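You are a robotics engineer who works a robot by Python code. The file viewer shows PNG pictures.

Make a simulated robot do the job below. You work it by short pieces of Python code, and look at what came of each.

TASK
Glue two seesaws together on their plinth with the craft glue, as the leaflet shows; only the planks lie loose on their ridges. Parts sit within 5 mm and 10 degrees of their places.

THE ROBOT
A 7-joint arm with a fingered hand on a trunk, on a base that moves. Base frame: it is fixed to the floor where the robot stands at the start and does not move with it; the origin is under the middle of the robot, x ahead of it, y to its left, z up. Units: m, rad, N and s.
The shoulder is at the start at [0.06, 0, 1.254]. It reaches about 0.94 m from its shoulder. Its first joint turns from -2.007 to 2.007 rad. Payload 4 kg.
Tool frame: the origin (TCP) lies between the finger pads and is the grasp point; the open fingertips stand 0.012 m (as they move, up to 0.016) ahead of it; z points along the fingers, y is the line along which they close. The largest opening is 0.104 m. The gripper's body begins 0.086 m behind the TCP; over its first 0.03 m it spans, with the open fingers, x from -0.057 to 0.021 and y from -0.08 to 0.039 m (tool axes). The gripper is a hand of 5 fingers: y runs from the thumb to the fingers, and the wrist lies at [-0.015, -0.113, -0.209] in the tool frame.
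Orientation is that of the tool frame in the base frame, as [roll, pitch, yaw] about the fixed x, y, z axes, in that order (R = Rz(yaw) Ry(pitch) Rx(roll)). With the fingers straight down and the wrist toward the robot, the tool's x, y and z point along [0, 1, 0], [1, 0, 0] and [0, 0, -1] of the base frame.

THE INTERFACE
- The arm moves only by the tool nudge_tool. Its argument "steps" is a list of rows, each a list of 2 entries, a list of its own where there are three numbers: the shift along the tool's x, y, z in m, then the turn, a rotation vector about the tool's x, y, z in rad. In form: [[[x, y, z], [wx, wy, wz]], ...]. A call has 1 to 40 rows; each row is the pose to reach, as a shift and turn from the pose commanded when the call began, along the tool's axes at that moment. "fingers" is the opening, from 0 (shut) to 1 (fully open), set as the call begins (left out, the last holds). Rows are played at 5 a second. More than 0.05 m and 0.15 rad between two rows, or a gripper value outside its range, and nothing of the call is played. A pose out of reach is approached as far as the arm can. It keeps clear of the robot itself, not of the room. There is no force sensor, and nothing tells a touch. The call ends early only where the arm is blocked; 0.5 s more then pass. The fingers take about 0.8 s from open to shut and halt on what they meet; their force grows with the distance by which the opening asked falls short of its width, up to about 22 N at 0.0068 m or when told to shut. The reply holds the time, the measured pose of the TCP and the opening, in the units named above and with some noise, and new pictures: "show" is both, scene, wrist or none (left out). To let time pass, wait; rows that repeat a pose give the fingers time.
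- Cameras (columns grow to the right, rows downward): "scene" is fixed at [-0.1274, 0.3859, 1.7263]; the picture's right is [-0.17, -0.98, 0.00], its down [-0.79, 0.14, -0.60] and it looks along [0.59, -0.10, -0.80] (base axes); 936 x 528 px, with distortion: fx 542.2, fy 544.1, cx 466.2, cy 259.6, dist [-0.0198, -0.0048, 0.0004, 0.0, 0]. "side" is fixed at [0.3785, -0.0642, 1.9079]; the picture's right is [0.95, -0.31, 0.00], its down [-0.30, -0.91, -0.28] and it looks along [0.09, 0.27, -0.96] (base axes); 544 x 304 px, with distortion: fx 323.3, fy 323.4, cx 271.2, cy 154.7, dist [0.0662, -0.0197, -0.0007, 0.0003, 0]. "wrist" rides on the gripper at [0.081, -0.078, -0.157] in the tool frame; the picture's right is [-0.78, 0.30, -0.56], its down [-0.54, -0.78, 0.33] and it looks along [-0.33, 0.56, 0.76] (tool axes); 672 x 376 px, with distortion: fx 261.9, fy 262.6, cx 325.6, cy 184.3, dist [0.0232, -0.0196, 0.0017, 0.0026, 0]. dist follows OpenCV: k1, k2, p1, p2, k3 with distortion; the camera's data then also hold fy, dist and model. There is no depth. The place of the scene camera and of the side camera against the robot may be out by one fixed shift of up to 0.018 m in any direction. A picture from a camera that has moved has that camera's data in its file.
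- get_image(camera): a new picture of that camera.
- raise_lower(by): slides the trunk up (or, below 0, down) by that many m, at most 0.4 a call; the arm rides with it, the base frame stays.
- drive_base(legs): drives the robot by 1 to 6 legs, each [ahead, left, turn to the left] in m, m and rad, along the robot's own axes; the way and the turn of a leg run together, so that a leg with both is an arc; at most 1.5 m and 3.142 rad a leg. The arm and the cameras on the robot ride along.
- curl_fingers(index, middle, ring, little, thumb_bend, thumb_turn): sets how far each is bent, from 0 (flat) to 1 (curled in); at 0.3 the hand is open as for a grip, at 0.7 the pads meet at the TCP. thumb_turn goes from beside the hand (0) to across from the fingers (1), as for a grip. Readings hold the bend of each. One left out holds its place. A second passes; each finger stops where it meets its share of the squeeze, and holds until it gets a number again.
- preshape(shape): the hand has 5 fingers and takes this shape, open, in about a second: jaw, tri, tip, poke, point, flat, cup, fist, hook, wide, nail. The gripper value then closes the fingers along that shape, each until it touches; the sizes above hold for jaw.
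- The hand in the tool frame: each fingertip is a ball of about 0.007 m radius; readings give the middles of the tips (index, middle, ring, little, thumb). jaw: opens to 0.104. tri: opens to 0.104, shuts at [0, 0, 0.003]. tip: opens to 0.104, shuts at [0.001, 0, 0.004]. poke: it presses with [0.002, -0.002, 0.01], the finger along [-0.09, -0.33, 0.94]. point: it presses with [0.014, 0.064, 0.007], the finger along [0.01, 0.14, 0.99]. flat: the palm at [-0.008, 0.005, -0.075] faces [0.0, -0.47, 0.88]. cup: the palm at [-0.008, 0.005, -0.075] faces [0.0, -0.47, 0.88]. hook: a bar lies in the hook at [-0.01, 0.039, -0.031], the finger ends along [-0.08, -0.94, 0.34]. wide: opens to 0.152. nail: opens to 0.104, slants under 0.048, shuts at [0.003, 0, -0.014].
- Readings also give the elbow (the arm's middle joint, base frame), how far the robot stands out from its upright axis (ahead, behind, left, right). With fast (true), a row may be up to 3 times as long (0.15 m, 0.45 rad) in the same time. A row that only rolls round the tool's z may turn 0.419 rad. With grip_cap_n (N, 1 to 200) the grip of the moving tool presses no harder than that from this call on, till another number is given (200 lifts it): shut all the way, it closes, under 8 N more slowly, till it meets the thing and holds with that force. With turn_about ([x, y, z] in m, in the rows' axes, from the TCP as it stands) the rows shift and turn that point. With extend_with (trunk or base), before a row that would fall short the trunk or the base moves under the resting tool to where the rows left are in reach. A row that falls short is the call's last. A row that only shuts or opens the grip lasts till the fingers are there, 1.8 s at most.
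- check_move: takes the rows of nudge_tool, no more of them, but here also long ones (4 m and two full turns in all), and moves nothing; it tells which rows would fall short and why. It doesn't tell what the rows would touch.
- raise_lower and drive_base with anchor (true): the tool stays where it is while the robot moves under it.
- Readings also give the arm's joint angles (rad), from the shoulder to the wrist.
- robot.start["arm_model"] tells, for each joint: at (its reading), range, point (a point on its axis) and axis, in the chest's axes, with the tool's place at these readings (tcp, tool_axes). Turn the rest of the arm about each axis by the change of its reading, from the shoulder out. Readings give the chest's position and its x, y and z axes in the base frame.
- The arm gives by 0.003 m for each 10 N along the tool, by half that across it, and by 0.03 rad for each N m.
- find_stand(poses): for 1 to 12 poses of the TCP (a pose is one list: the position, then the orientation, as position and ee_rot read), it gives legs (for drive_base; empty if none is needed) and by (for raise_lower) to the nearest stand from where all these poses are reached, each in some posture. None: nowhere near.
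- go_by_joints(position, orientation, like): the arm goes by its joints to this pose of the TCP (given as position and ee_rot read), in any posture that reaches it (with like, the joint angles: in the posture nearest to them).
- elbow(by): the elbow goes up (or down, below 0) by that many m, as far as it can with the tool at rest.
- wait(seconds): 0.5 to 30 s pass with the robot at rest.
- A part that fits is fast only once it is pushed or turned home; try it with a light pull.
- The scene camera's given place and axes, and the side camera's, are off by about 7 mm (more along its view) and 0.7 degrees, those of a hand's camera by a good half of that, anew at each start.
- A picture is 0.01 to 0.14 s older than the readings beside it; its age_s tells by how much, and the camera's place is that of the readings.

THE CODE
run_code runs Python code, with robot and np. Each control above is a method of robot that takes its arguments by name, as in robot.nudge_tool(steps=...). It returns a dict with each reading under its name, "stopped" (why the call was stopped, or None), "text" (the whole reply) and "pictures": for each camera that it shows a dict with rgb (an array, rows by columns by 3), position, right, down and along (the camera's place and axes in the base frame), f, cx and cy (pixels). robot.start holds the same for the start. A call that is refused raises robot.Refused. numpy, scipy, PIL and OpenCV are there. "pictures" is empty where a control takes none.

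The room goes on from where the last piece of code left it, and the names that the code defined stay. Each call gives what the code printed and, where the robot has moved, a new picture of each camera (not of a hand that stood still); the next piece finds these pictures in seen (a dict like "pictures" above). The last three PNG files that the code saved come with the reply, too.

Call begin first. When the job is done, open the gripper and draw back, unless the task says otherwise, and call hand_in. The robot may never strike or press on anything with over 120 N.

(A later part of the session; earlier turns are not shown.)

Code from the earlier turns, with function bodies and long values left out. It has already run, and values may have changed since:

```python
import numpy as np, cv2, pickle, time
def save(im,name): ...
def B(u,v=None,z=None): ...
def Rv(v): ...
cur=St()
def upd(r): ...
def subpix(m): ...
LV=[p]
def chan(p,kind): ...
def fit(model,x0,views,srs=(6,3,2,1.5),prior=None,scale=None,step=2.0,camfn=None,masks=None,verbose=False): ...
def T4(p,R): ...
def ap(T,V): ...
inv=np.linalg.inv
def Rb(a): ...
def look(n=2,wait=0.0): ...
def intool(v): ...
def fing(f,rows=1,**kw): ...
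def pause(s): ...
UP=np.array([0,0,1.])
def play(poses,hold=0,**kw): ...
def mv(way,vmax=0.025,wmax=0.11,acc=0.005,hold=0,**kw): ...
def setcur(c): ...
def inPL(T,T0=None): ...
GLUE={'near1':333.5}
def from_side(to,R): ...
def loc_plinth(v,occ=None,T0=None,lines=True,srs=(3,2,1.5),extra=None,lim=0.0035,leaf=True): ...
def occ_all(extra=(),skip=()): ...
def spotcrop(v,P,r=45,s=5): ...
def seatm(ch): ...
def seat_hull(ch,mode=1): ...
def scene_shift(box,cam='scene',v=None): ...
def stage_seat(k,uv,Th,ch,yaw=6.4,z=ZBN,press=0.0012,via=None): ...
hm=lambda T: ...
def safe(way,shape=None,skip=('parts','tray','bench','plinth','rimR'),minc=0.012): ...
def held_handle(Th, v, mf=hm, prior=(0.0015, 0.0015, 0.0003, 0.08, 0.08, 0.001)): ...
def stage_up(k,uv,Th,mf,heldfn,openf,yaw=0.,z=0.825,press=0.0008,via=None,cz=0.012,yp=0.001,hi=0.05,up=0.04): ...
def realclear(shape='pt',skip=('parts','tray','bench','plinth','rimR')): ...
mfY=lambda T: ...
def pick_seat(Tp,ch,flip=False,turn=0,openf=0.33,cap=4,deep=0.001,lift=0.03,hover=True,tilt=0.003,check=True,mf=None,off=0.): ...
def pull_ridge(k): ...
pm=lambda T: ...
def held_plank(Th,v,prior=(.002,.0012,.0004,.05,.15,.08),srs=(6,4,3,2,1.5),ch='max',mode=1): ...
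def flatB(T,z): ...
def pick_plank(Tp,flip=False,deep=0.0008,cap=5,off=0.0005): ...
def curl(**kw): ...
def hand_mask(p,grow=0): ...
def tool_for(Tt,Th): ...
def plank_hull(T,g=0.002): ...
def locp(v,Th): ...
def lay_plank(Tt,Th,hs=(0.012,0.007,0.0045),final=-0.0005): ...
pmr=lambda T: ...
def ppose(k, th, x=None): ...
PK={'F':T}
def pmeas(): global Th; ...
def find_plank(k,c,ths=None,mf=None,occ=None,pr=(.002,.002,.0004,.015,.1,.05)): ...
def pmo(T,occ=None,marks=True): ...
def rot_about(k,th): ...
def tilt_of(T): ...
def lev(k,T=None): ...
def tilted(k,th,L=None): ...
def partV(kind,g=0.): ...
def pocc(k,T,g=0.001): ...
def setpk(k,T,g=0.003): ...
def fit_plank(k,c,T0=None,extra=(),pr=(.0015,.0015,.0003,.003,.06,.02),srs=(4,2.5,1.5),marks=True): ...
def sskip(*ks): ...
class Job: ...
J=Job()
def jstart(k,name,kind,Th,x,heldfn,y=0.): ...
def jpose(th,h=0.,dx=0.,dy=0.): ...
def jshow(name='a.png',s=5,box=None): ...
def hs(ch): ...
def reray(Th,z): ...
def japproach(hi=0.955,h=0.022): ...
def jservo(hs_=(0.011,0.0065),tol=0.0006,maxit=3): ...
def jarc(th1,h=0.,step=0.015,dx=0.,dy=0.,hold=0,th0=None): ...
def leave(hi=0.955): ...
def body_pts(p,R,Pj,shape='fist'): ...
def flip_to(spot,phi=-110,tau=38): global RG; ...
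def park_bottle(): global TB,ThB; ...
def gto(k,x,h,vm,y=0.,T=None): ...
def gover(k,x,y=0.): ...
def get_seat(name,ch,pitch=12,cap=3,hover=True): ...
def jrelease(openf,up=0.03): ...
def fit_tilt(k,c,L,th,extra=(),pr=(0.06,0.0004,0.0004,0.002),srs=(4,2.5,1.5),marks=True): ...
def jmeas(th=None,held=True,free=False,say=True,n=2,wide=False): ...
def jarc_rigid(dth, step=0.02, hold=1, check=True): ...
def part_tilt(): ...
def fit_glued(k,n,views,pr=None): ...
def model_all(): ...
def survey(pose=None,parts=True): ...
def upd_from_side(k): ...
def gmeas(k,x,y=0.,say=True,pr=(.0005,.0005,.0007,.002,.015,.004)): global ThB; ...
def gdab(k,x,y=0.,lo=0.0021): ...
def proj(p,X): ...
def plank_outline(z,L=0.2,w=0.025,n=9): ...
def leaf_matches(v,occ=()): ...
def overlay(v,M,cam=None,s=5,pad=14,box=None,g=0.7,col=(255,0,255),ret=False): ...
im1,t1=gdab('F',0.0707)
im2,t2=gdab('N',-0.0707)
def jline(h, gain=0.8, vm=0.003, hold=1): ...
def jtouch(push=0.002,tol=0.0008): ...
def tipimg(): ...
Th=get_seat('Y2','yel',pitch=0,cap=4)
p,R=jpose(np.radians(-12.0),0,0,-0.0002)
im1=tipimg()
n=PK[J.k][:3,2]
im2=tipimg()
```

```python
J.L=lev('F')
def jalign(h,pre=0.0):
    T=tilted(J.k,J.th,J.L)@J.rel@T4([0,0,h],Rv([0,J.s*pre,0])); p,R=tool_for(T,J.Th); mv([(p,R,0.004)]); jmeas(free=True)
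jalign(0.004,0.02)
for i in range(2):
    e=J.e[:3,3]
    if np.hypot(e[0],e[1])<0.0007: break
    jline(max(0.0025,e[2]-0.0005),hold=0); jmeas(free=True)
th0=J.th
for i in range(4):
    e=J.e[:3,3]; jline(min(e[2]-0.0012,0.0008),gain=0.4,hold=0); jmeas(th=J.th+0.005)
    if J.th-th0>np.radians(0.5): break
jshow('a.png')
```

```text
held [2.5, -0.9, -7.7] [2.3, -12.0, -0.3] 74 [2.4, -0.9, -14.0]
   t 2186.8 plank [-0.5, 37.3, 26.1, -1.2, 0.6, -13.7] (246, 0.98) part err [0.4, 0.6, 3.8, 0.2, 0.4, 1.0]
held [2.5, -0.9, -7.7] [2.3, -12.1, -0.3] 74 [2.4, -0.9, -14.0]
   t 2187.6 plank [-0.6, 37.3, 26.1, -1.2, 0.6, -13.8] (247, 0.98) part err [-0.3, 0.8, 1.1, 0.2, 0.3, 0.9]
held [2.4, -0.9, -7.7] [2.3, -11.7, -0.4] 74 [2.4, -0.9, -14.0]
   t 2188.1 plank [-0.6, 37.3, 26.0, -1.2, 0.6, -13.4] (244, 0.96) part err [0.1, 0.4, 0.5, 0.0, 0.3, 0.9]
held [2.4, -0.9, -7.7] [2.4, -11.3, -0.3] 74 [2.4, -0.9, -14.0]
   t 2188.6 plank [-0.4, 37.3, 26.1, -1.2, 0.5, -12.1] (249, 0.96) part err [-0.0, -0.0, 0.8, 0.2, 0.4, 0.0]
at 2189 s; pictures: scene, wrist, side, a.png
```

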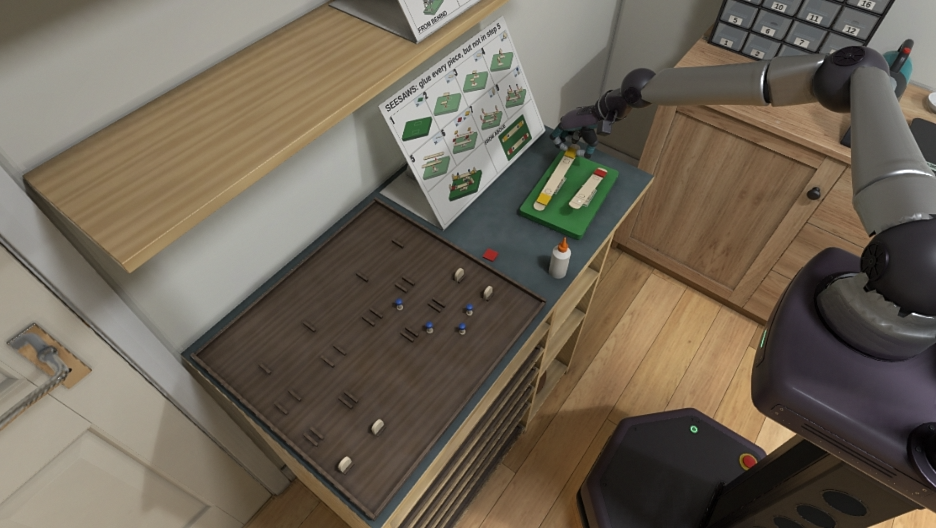

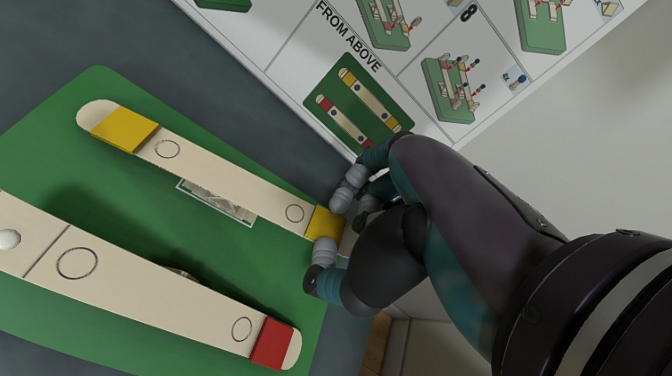

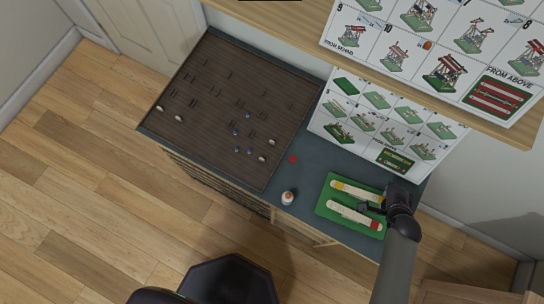

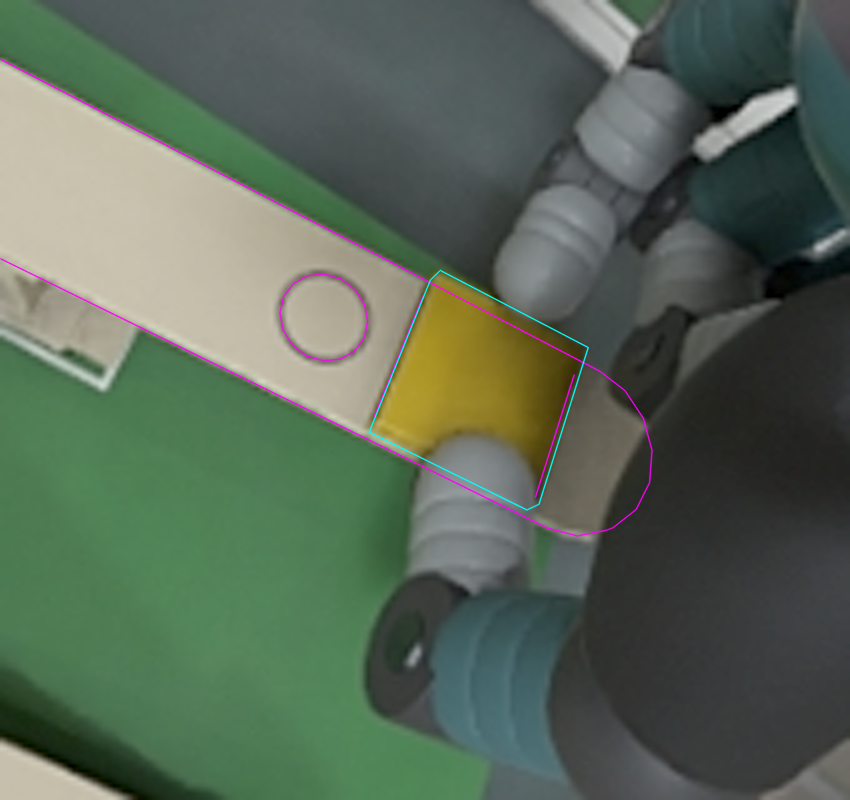

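```python
def tip_shift(c0,c1,x0,x1):
    # how far the plank's marks moved in the hand's picture (px)
    P=ap(inv(c0['T'])@tip_shift.T,[[x,y,0] for x in(x0,x1) for y in(-0.016,0.016)]); U=proj(intool(c0),P); a,b=U.min(0).astype(int),U.max(0).astype(int)+1
    g0,g1=chan(c0,'orange'),chan(c1,'orange'); g0,g1=(g0+chan(c0,'lum')).astype(np.float32),(g1+chan(c1,'lum')).astype(np.float32)
    s=subpix(cv2.matchTemplate(g1[a[1]-9:b[1]+9,a[0]-9:b[0]+9],g0[a[1]:b[1],a[0]:b[0]],cv2.TM_CCOEFF_NORMED)); return None if s is None else np.round([s[0]-9,s[1]-9,s[2]],2)
def jtest(lift=0.005):
    c0=J.c; T0=PK[J.k].copy(); n=T0[:3,2]; im1=tipimg(); p0=cur.p.copy(); th0=J.th
    mv([(cur.p+n*lift,None,0.003)],hold=2); v=look(); c=loc_plinth(v,occ=occ_all([ap(v['T']@J.Th,partV(J.kind,0.002))])); setcur(c)
    tip_shift.T=T0; x=J.rel[0,3]; print('rose %.1f'%((cur.p-p0)@n*1000),'plank moved in picture',tip_shift(c0,c,x-0.034,x-0.014),'t',cur.t)
    Tb=c['T']@inv(c0['T'])@T0; Tfree=T0
    im2=overlay(c,pmo(Tb),s=5,box=(255,170,385,290)); save(np.hstack([im1,im2]),'a.png'); return c
pause(5); jmeas(); c=jtest()
T=fit_plank('F',c,tilted('F',np.radians(-14.8),J.L),extra=[ap(c['T']@J.Th,partV('seat',0.002))],pr=(.002,.002,.002,.01,.04,.02),srs=(6,4,2.5,1.5)); print(inPL(T),fit.n,fit.inl,'part err',inPL(c['T']@J.Th,T@J.rel))
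```

```text
held [2.4, -0.9, -7.7] [2.6, -11.5, -0.2] 74 [2.4, -0.9, -14.0]
   t 2193.6 plank [-0.4, 37.2, 26.0, -0.9, 0.4, -11.8] (248, 0.98) part err [0.2, -0.4, 1.0, -0.0, 0.7, -0.4]
rose 5.4 plank moved in picture [-1.39  1.98  0.98] t 2194.4
[-0.7, 37.0, 26.4, -1.1, 0.5, -14.0] 241 0.975103734439834 part err [0.5, 0.1, 3.2, 0.1, 0.6, 1.8]
at 2194 s; pictures: scene, wrist, side, a.png
```

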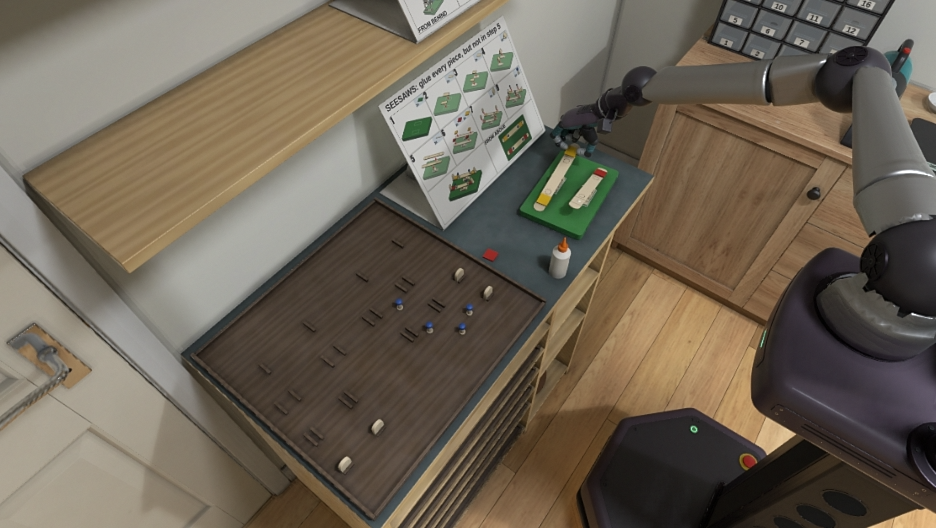

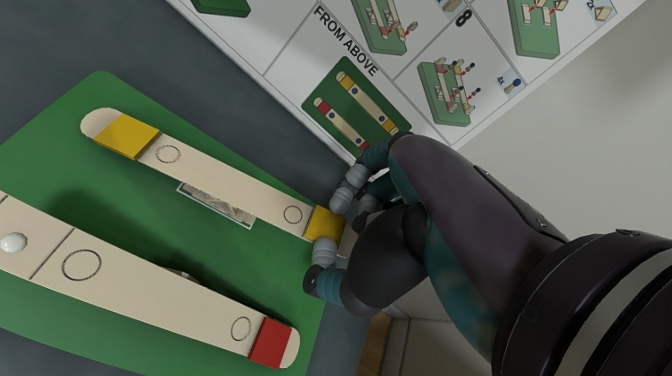

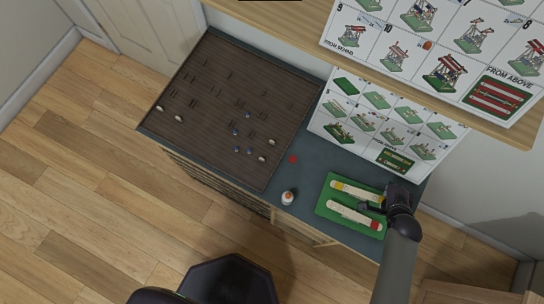

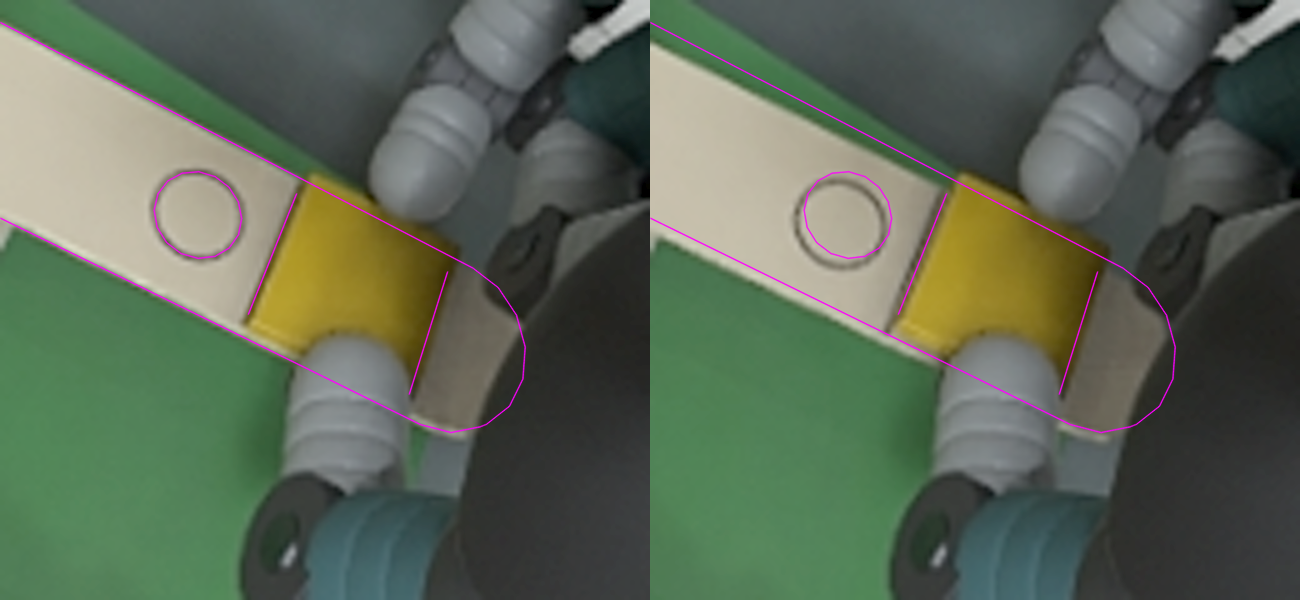

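```python
import inspect
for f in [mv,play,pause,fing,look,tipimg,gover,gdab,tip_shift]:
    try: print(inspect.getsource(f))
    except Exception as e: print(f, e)
v=look(); save(v['rgb'],'a.png')
```

```text
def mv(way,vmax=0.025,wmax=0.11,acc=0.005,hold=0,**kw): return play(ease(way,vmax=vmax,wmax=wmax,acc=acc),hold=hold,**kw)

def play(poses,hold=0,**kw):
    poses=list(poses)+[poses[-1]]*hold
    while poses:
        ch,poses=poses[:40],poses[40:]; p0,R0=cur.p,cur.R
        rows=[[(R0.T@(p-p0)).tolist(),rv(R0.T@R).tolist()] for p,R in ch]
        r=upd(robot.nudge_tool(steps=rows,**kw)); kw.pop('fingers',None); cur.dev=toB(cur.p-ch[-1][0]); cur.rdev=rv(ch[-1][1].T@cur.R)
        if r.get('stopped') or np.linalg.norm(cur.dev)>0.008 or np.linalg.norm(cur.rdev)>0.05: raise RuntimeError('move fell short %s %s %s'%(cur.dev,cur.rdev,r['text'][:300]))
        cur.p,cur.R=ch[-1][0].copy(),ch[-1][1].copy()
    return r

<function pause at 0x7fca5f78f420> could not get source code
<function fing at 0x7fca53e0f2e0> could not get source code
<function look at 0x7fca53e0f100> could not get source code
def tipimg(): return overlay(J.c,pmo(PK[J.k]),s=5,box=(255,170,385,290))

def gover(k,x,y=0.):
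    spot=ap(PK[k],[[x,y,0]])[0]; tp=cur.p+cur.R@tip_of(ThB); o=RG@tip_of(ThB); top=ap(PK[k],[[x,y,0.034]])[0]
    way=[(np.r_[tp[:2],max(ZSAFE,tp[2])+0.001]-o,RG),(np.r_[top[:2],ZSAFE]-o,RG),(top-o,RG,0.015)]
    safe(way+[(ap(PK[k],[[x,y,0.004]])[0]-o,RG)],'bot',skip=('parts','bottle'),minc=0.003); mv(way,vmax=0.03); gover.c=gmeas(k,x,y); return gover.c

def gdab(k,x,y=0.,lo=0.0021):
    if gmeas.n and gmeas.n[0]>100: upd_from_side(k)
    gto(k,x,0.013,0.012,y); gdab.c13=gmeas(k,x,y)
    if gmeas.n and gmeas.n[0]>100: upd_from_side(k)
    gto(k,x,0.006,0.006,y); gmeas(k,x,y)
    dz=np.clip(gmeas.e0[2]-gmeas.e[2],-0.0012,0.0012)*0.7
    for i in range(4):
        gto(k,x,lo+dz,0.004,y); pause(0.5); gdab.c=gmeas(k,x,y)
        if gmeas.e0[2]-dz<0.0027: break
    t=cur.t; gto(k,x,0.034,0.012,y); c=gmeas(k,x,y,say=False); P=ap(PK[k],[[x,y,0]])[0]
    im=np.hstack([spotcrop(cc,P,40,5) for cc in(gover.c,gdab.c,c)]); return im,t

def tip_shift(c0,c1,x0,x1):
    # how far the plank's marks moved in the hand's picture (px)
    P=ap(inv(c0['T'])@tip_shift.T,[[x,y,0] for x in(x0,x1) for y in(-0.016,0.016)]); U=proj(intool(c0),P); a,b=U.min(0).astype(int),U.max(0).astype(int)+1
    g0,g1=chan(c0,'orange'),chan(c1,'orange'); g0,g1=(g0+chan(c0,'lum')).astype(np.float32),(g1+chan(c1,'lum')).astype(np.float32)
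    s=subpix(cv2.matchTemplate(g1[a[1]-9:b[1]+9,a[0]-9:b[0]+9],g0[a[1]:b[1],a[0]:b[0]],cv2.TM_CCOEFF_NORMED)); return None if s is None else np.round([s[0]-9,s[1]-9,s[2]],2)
at 2194 s; pictures: a.png
```

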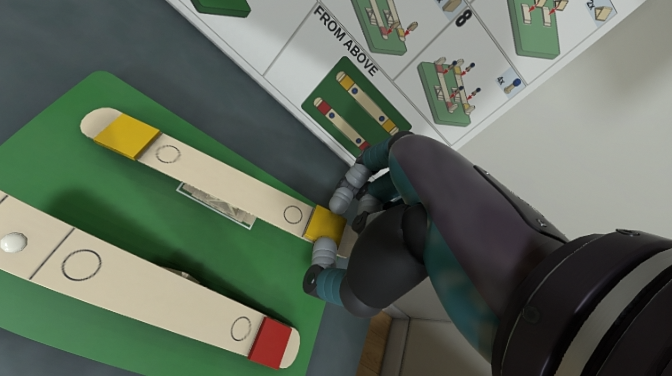

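```python
print(type(LV), LV.keys() if isinstance(LV,dict) else len(LV))
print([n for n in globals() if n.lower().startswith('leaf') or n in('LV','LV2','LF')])
c=LV if isinstance(LV,dict) and 'rgb' in LV else LV[0]
save(cv2.resize(c['rgb'],None,fx=2.4,fy=2.4,interpolation=cv2.INTER_CUBIC),'a.png')
```

```text
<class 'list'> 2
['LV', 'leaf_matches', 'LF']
at 2194 s; pictures: a.png
```

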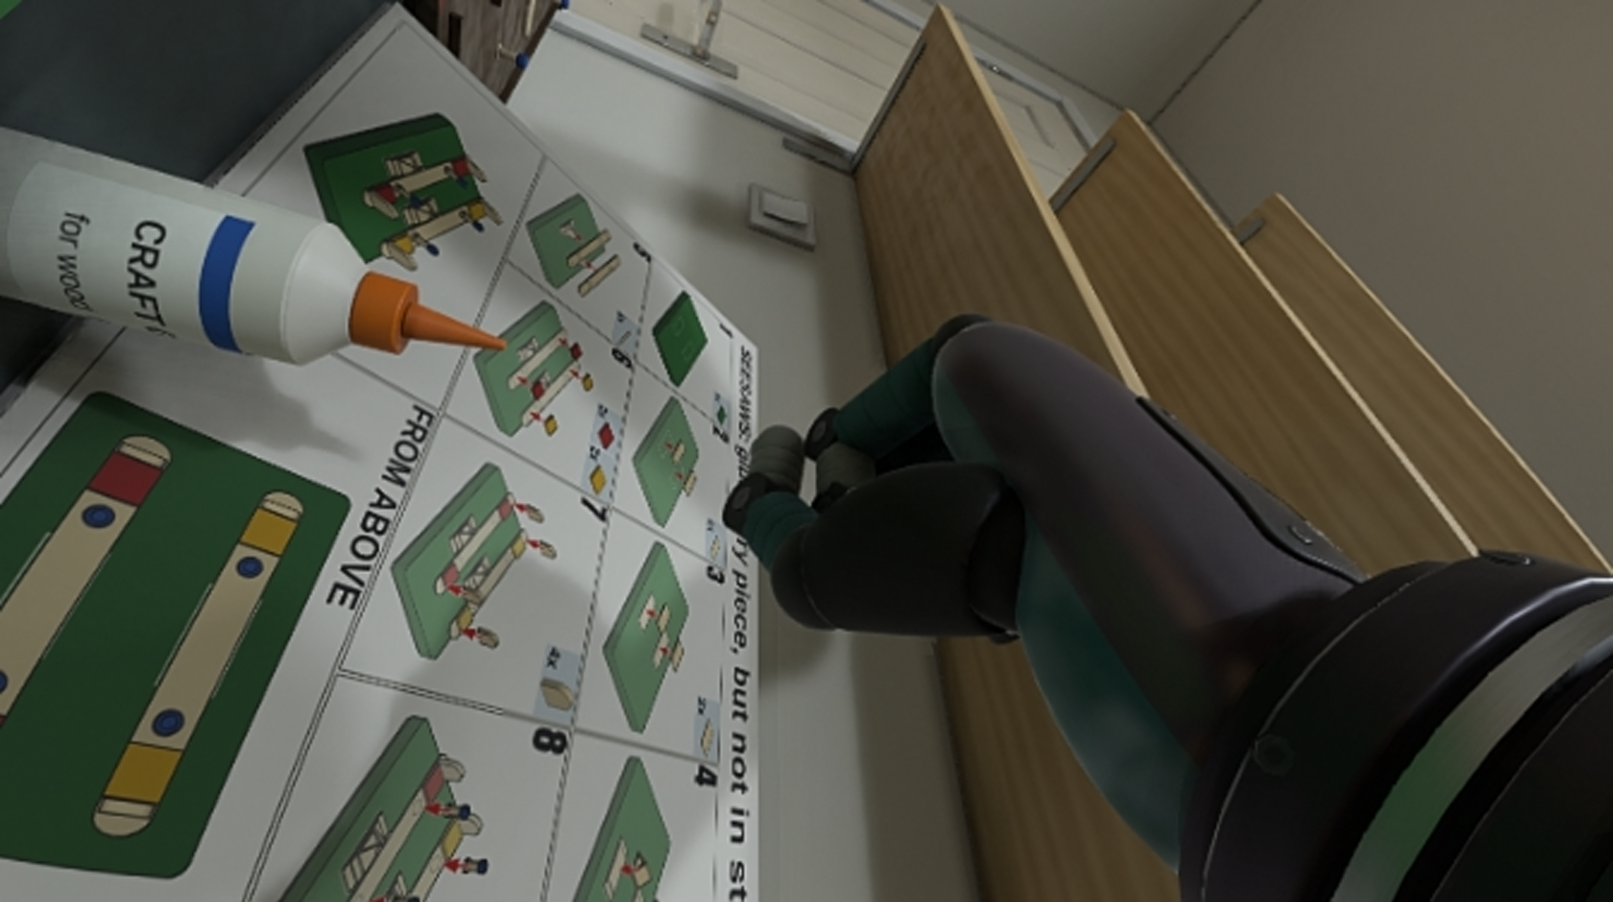

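```python
n=PK['F'][:3,2]; mv([(cur.p+n*0.018,None,0.012)]); c=jmeas(free=True)
P=ap(PK['F'],[[0.0705,0,0]])[0]; P2=ap(PK['N'],[[-0.0707,0,0]])[0]
save(np.hstack([spotcrop(c,P,40,8),spotcrop(c,P2,40,8)]),'a.png'); print(cur.t)
```

```text
held [2.5, -0.9, -7.7] [1.9, -12.1, -0.4] 73 [2.4, -0.9, -14.0]
   t 2195.6 plank [-0.6, 37.1, 26.3, -1.1, 0.5, -13.9] (265, 0.97) part err [0.1, -0.4, 20.8, -0.0, -0.0, 1.1]
2195.6
at 2196 s; pictures: scene, wrist, side, a.png
```

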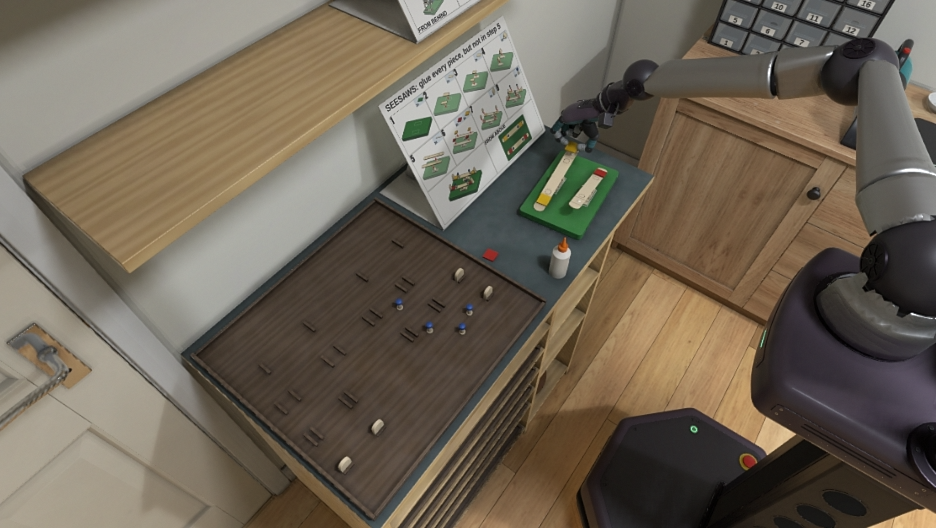

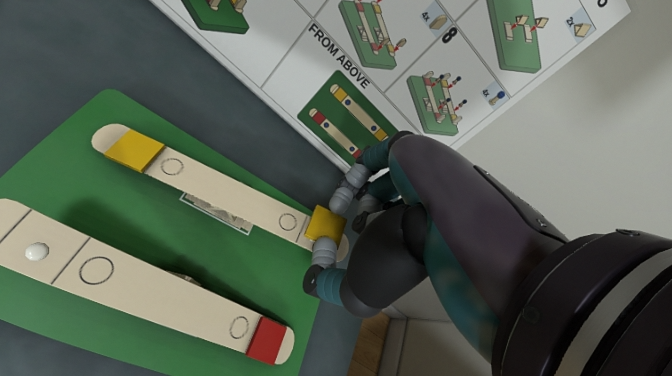

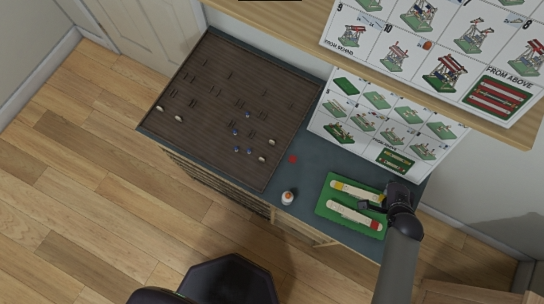

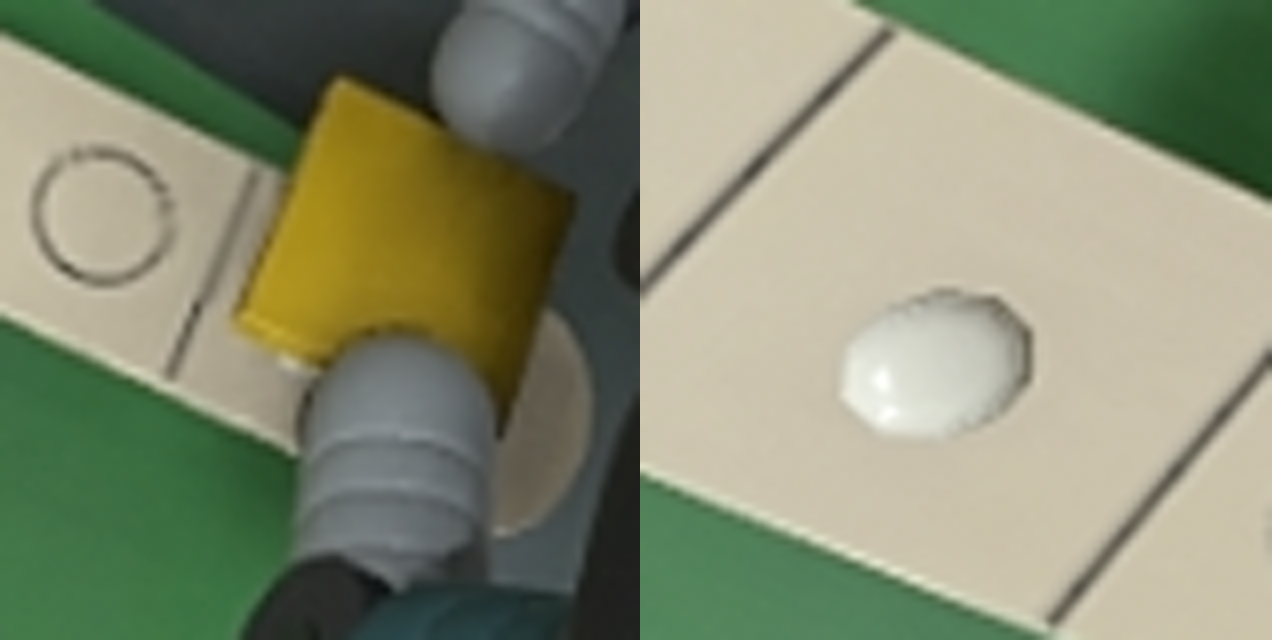

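```python
p_keep=cur.p.copy(); ex=PK['F'][:3,0]
way=[(cur.p+ex*0.024+UP*0.004,None,0.015)]; safe(way,skip=sskip('F'),minc=0.004); mv(way); c=jmeas(free=True)
P=ap(PK['F'],[[0.0705,0,0]])[0]
save(np.hstack([spotcrop(c,P,30,10),spotcrop(c,P2,50,6)]),'a.png'); print(cur.t)
```

```text
clear {'sN_plank': 0.069, 'sN_R2': 0.066} err 0.0 jm [0.83 1.21 1.46 1.1  1.69 1.43 2.76] q [ 1.12  1.5   1.11  1.13 -1.16  0.58 -0.24]
held [2.5, -0.8, -7.7] [0.9, -12.9, -0.5] 76 [2.4, -0.9, -14.0]
   t 2196.6 plank [-0.6, 37.0, 26.4, -1.1, 0.6, -13.9] (308, 0.98) part err [25.2, -0.2, 24.1, 0.0, -1.2, 0.3]
2196.6
at 2197 s; pictures: scene, wrist, side, a.png
```

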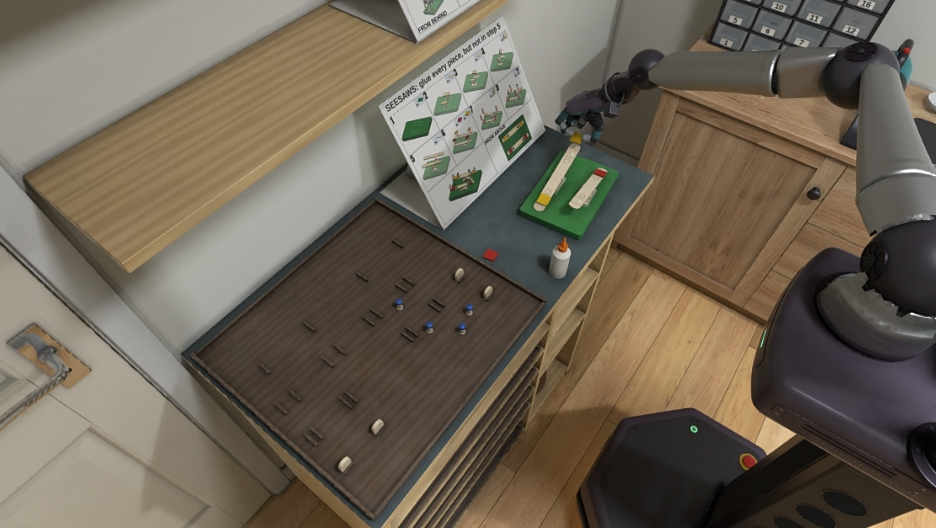

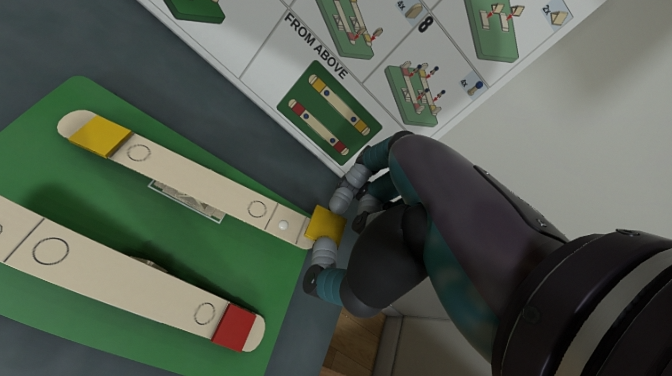

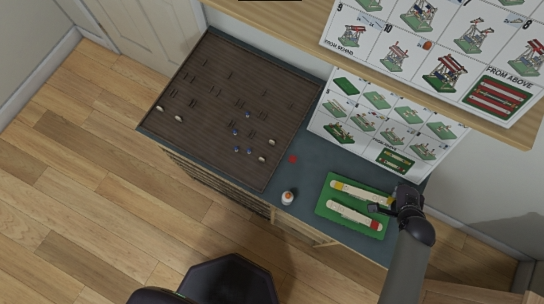

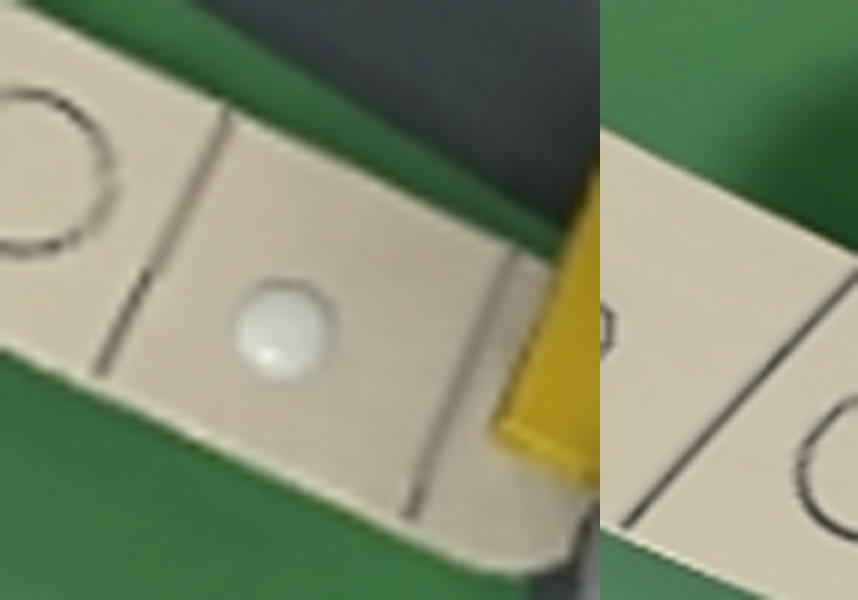

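```python
p,R=jpose(J.th,0.02); mv([(p,R,0.012)]); p,R=jpose(J.th,0.007); mv([(p,R,0.007)]); jmeas(free=True)
jalign(0.0045,0.02); jtouch(push=0.001)
jshow()
```

```text
held [2.6, -0.9, -7.7] [1.6, -13.2, -0.7] 74 [2.4, -0.9, -14.0]
   t 2198.7 plank [-0.7, 37.1, 25.9, -1.1, 0.5, -13.9] (240, 0.97) part err [0.6, 0.4, 8.0, -0.4, 0.5, -0.2]
held [2.6, -0.9, -7.7] [1.6, -13.8, -0.6] 76 [2.4, -0.9, -14.0]
   t 2199.4 plank [-0.5, 37.1, 26.0, -1.1, 0.5, -13.7] (238, 0.97) part err [0.1, -0.0, 4.3, 0.1, 0.2, 0.3]
held [2.5, -0.9, -7.7] [1.5, -14.1, -0.8] 76 [2.4, -0.9, -14.0]
   t 2200.0 plank [-0.7, 37.3, 26.0, -1.0, 0.5, -13.8] (239, 0.97) part err [-0.6, -0.0, 2.7, -0.2, 0.1, 0.2]
held [2.5, -0.8, -7.7] [1.6, -13.8, -0.8] 76 [2.4, -0.9, -14.0]
   t 2200.7 plank [-0.4, 37.3, 26.1, -1.0, 0.5, -13.0] (238, 0.98) part err [-0.1, -0.4, 0.5, -0.3, 0.1, -0.4]
at 2201 s; pictures: scene, wrist, side, a.png
```

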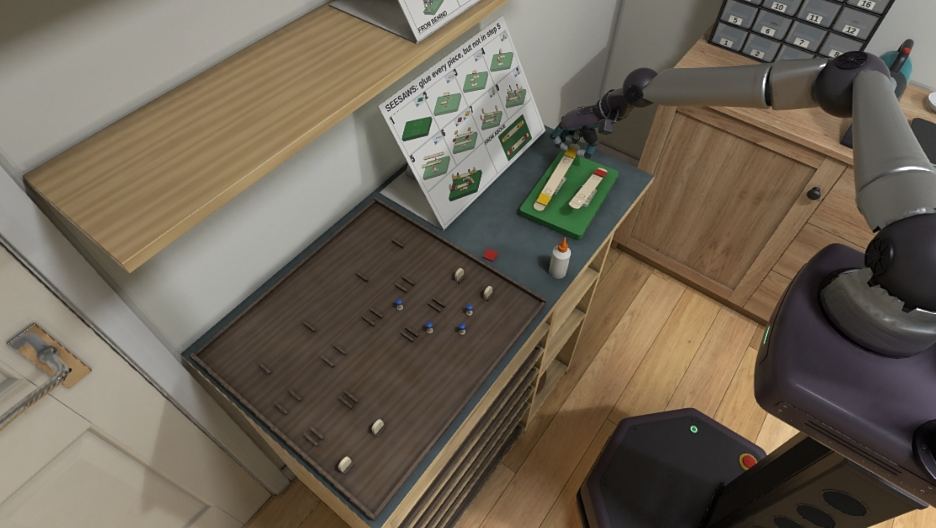

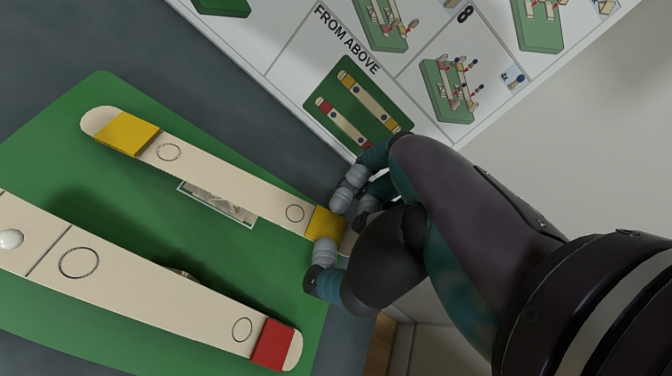

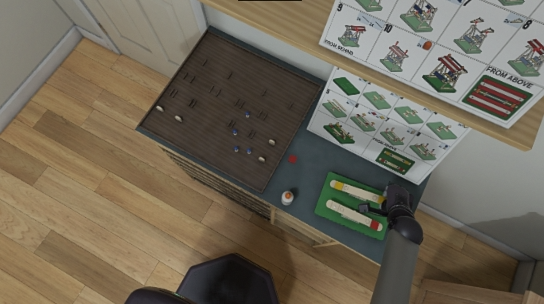

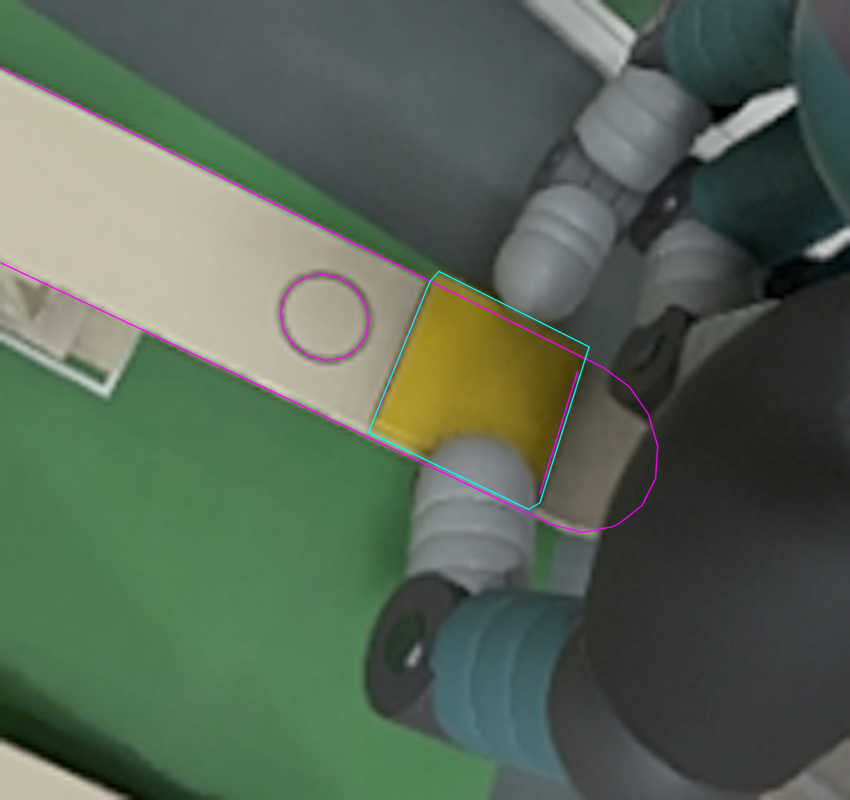

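```python
for d in (0.13,0.13,0.12):
    th=J.th; jarc_rigid(d,step=0.025,hold=0); jmeas(th=th+d,wide=True); print('   part tilt',np.degrees(part_tilt()))
    if np.hypot(*J.e[:2,3])>0.002: break
jshow()
```

```text
clear {'sN_plank': 0.036, 'sN_R2': 0.033} err 0.0001 jm [0.83 1.03 1.35 0.97 1.69 1.36 2.6 ] q [ 1.12  1.67  1.21  1.01 -1.08  0.65 -0.4 ]
held [2.5, -0.9, -7.7] [1.2, -14.4, -1.1] 76 [2.4, -0.9, -14.0]
   t 2202.4 plank [0.7, 37.6, 26.3, -0.8, 0.2, -4.9] (247, 0.97) part err [0.2, -1.5, 0.5, -0.7, -0.3, -1.7]
   part tilt -5.623792982178228
clear {'sN_plank': 0.028, 'sN_R2': 0.025} err 0.0001 jm [0.84 0.95 1.26 0.83 1.82 1.23 2.46] q [ 1.1   1.76  1.31  0.86 -0.97  0.78 -0.54]
held [2.6, -0.8, -7.7] [1.3, -15.5, -1.0] 76 [2.4, -0.9, -14.0]
   t 2204.0 plank [1.5, 37.8, 26.4, -0.4, 0.0, 3.4] (243, 0.96) part err [-0.2, -2.0, 0.8, -0.8, -0.2, -3.8]
   part tilt 2.521888328968941
at 2204 s; pictures: scene, wrist, side, a.png
```

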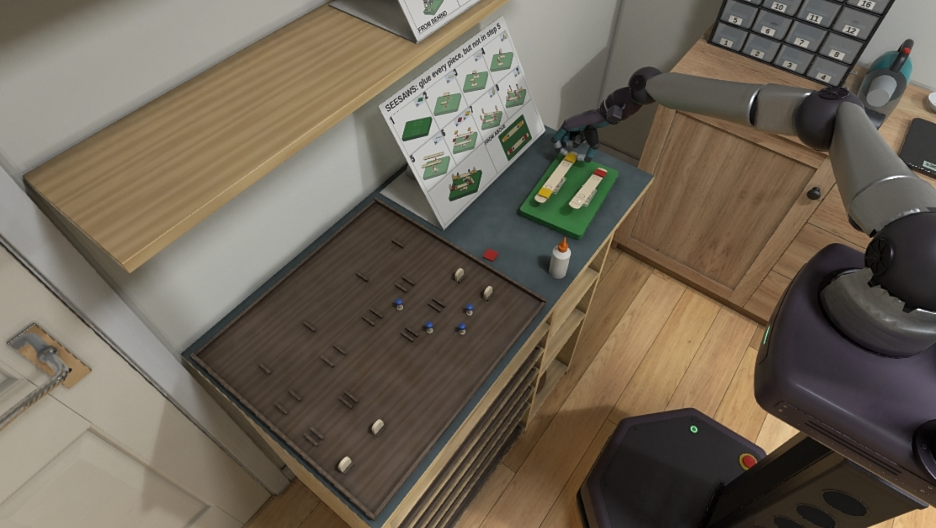

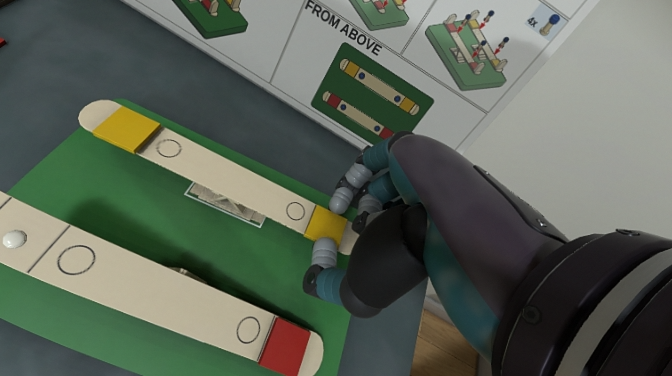

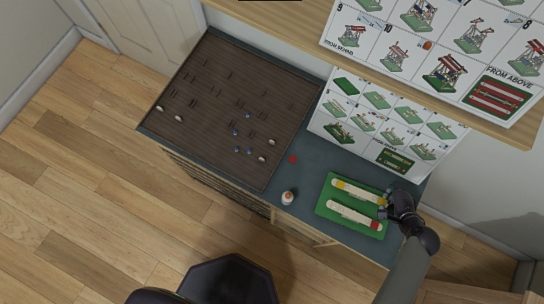

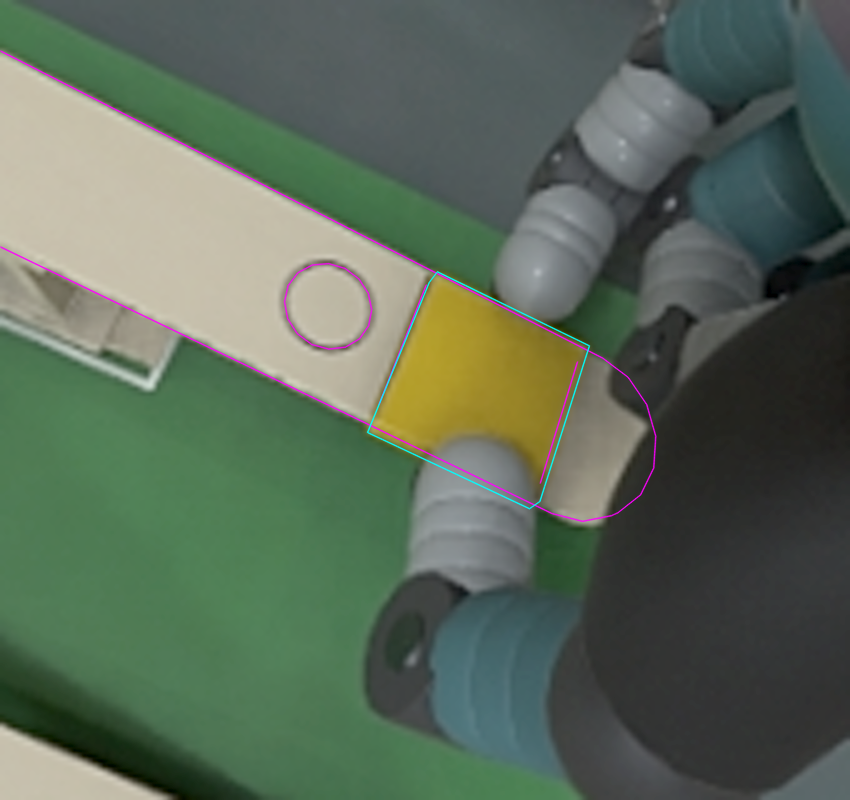

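```python
def jstep(th,h=0.0005,dy=0.,dx=0.,vm=0.004,hold=0):
    p,R=jpose(th,h,dx,dy); way=[(p,R,vm)]; safe(way,skip=sskip(J.k),minc=0.0); mv(way,hold=hold,wmax=0.04); jmeas(th=th,wide=True); print('   part tilt %.1f'%np.degrees(part_tilt()))
J.L=lev('F'); jstep(np.radians(7.5),dy=0.0003); J.L=lev('F'); jstep(np.radians(11),dy=0.0003)
jshow()
```

```text
clear {'sN_plank': 0.023, 'sN_R2': 0.021} err 0.0 jm [0.88 0.88 1.17 0.63 1.95 1.07 2.33] q [ 1.04  1.82  1.4   0.66 -0.86  0.94 -0.67]
held [2.7, -0.7, -7.7] [0.5, -16.4, -1.3] 76 [2.4, -0.9, -14.0]
   t 2208.7 plank [3.1, 37.8, 26.3, 0.8, -0.0, 7.4] (237, 0.98) part err [-1.9, -1.4, 0.0, -1.3, -1.1, -0.8]
   part tilt 7.1
clear {'sN_plank': 0.02, 'sN_R2': 0.018} err 0.0 jm [0.95 0.84 1.11 0.47 2.04 0.96 2.22] q [ 0.97  1.86  1.46  0.5  -0.79  1.05 -0.78]
held [2.8, -0.7, -7.7] [-0.2, -17.2, -1.7] 75 [2.4, -0.9, -14.0]
   t 2211.8 plank [3.9, 38.7, 26.1, 1.3, 0.0, 10.3] (232, 0.97) part err [-1.4, -0.6, -0.3, -0.9, -0.9, -0.2]
   part tilt 10.3
at 2212 s; pictures: scene, wrist, side, a.png
```

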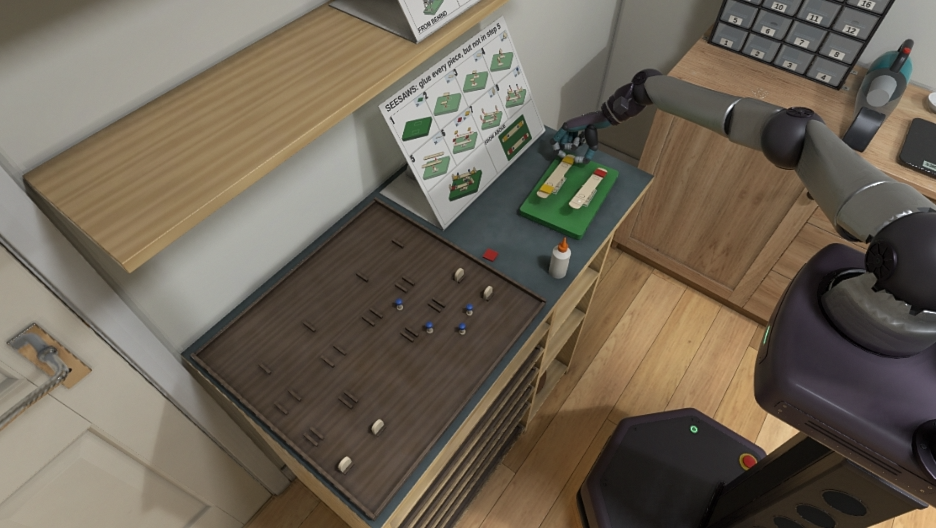

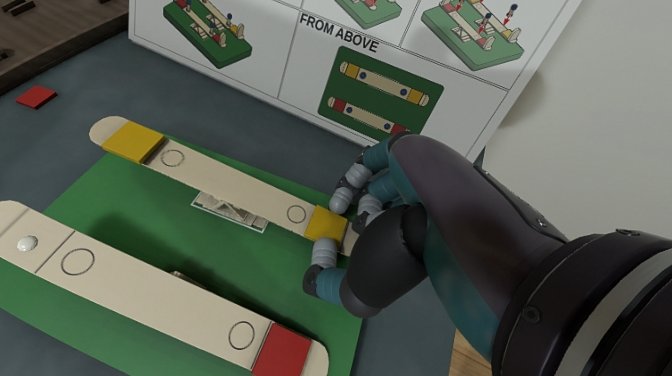

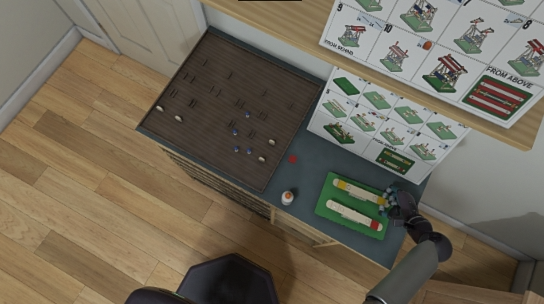

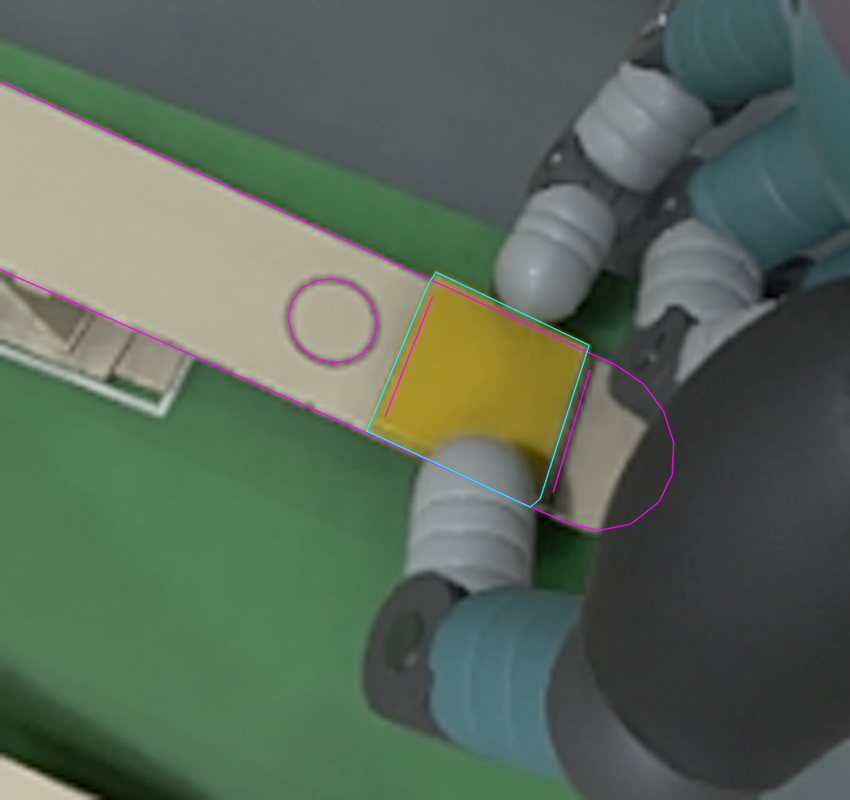

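```python
J.L=lev('F'); jstep(np.radians(13.3),h=0.0003,dx=0.0005,dy=0.0002)
jshow()
```

```text
clear {'sN_plank': 0.018, 'sN_R2': 0.017} err 0.0002 jm [1.05 0.82 1.06 0.31 2.13 0.87 2.15] q [ 0.91  1.89  1.5   0.35 -0.73  1.14 -0.86]
held [2.9, -0.6, -7.7] [-0.9, -17.9, -2.3] 75 [2.4, -0.9, -14.0]
   t 2214.2 plank [4.2, 39.4, 26.0, 0.6, -0.1, 12.6] (236, 0.97) part err [0.6, 0.3, -0.2, 0.2, -0.6, -0.1]
   part tilt 12.4
at 2214 s; pictures: scene, wrist, side, a.png
```

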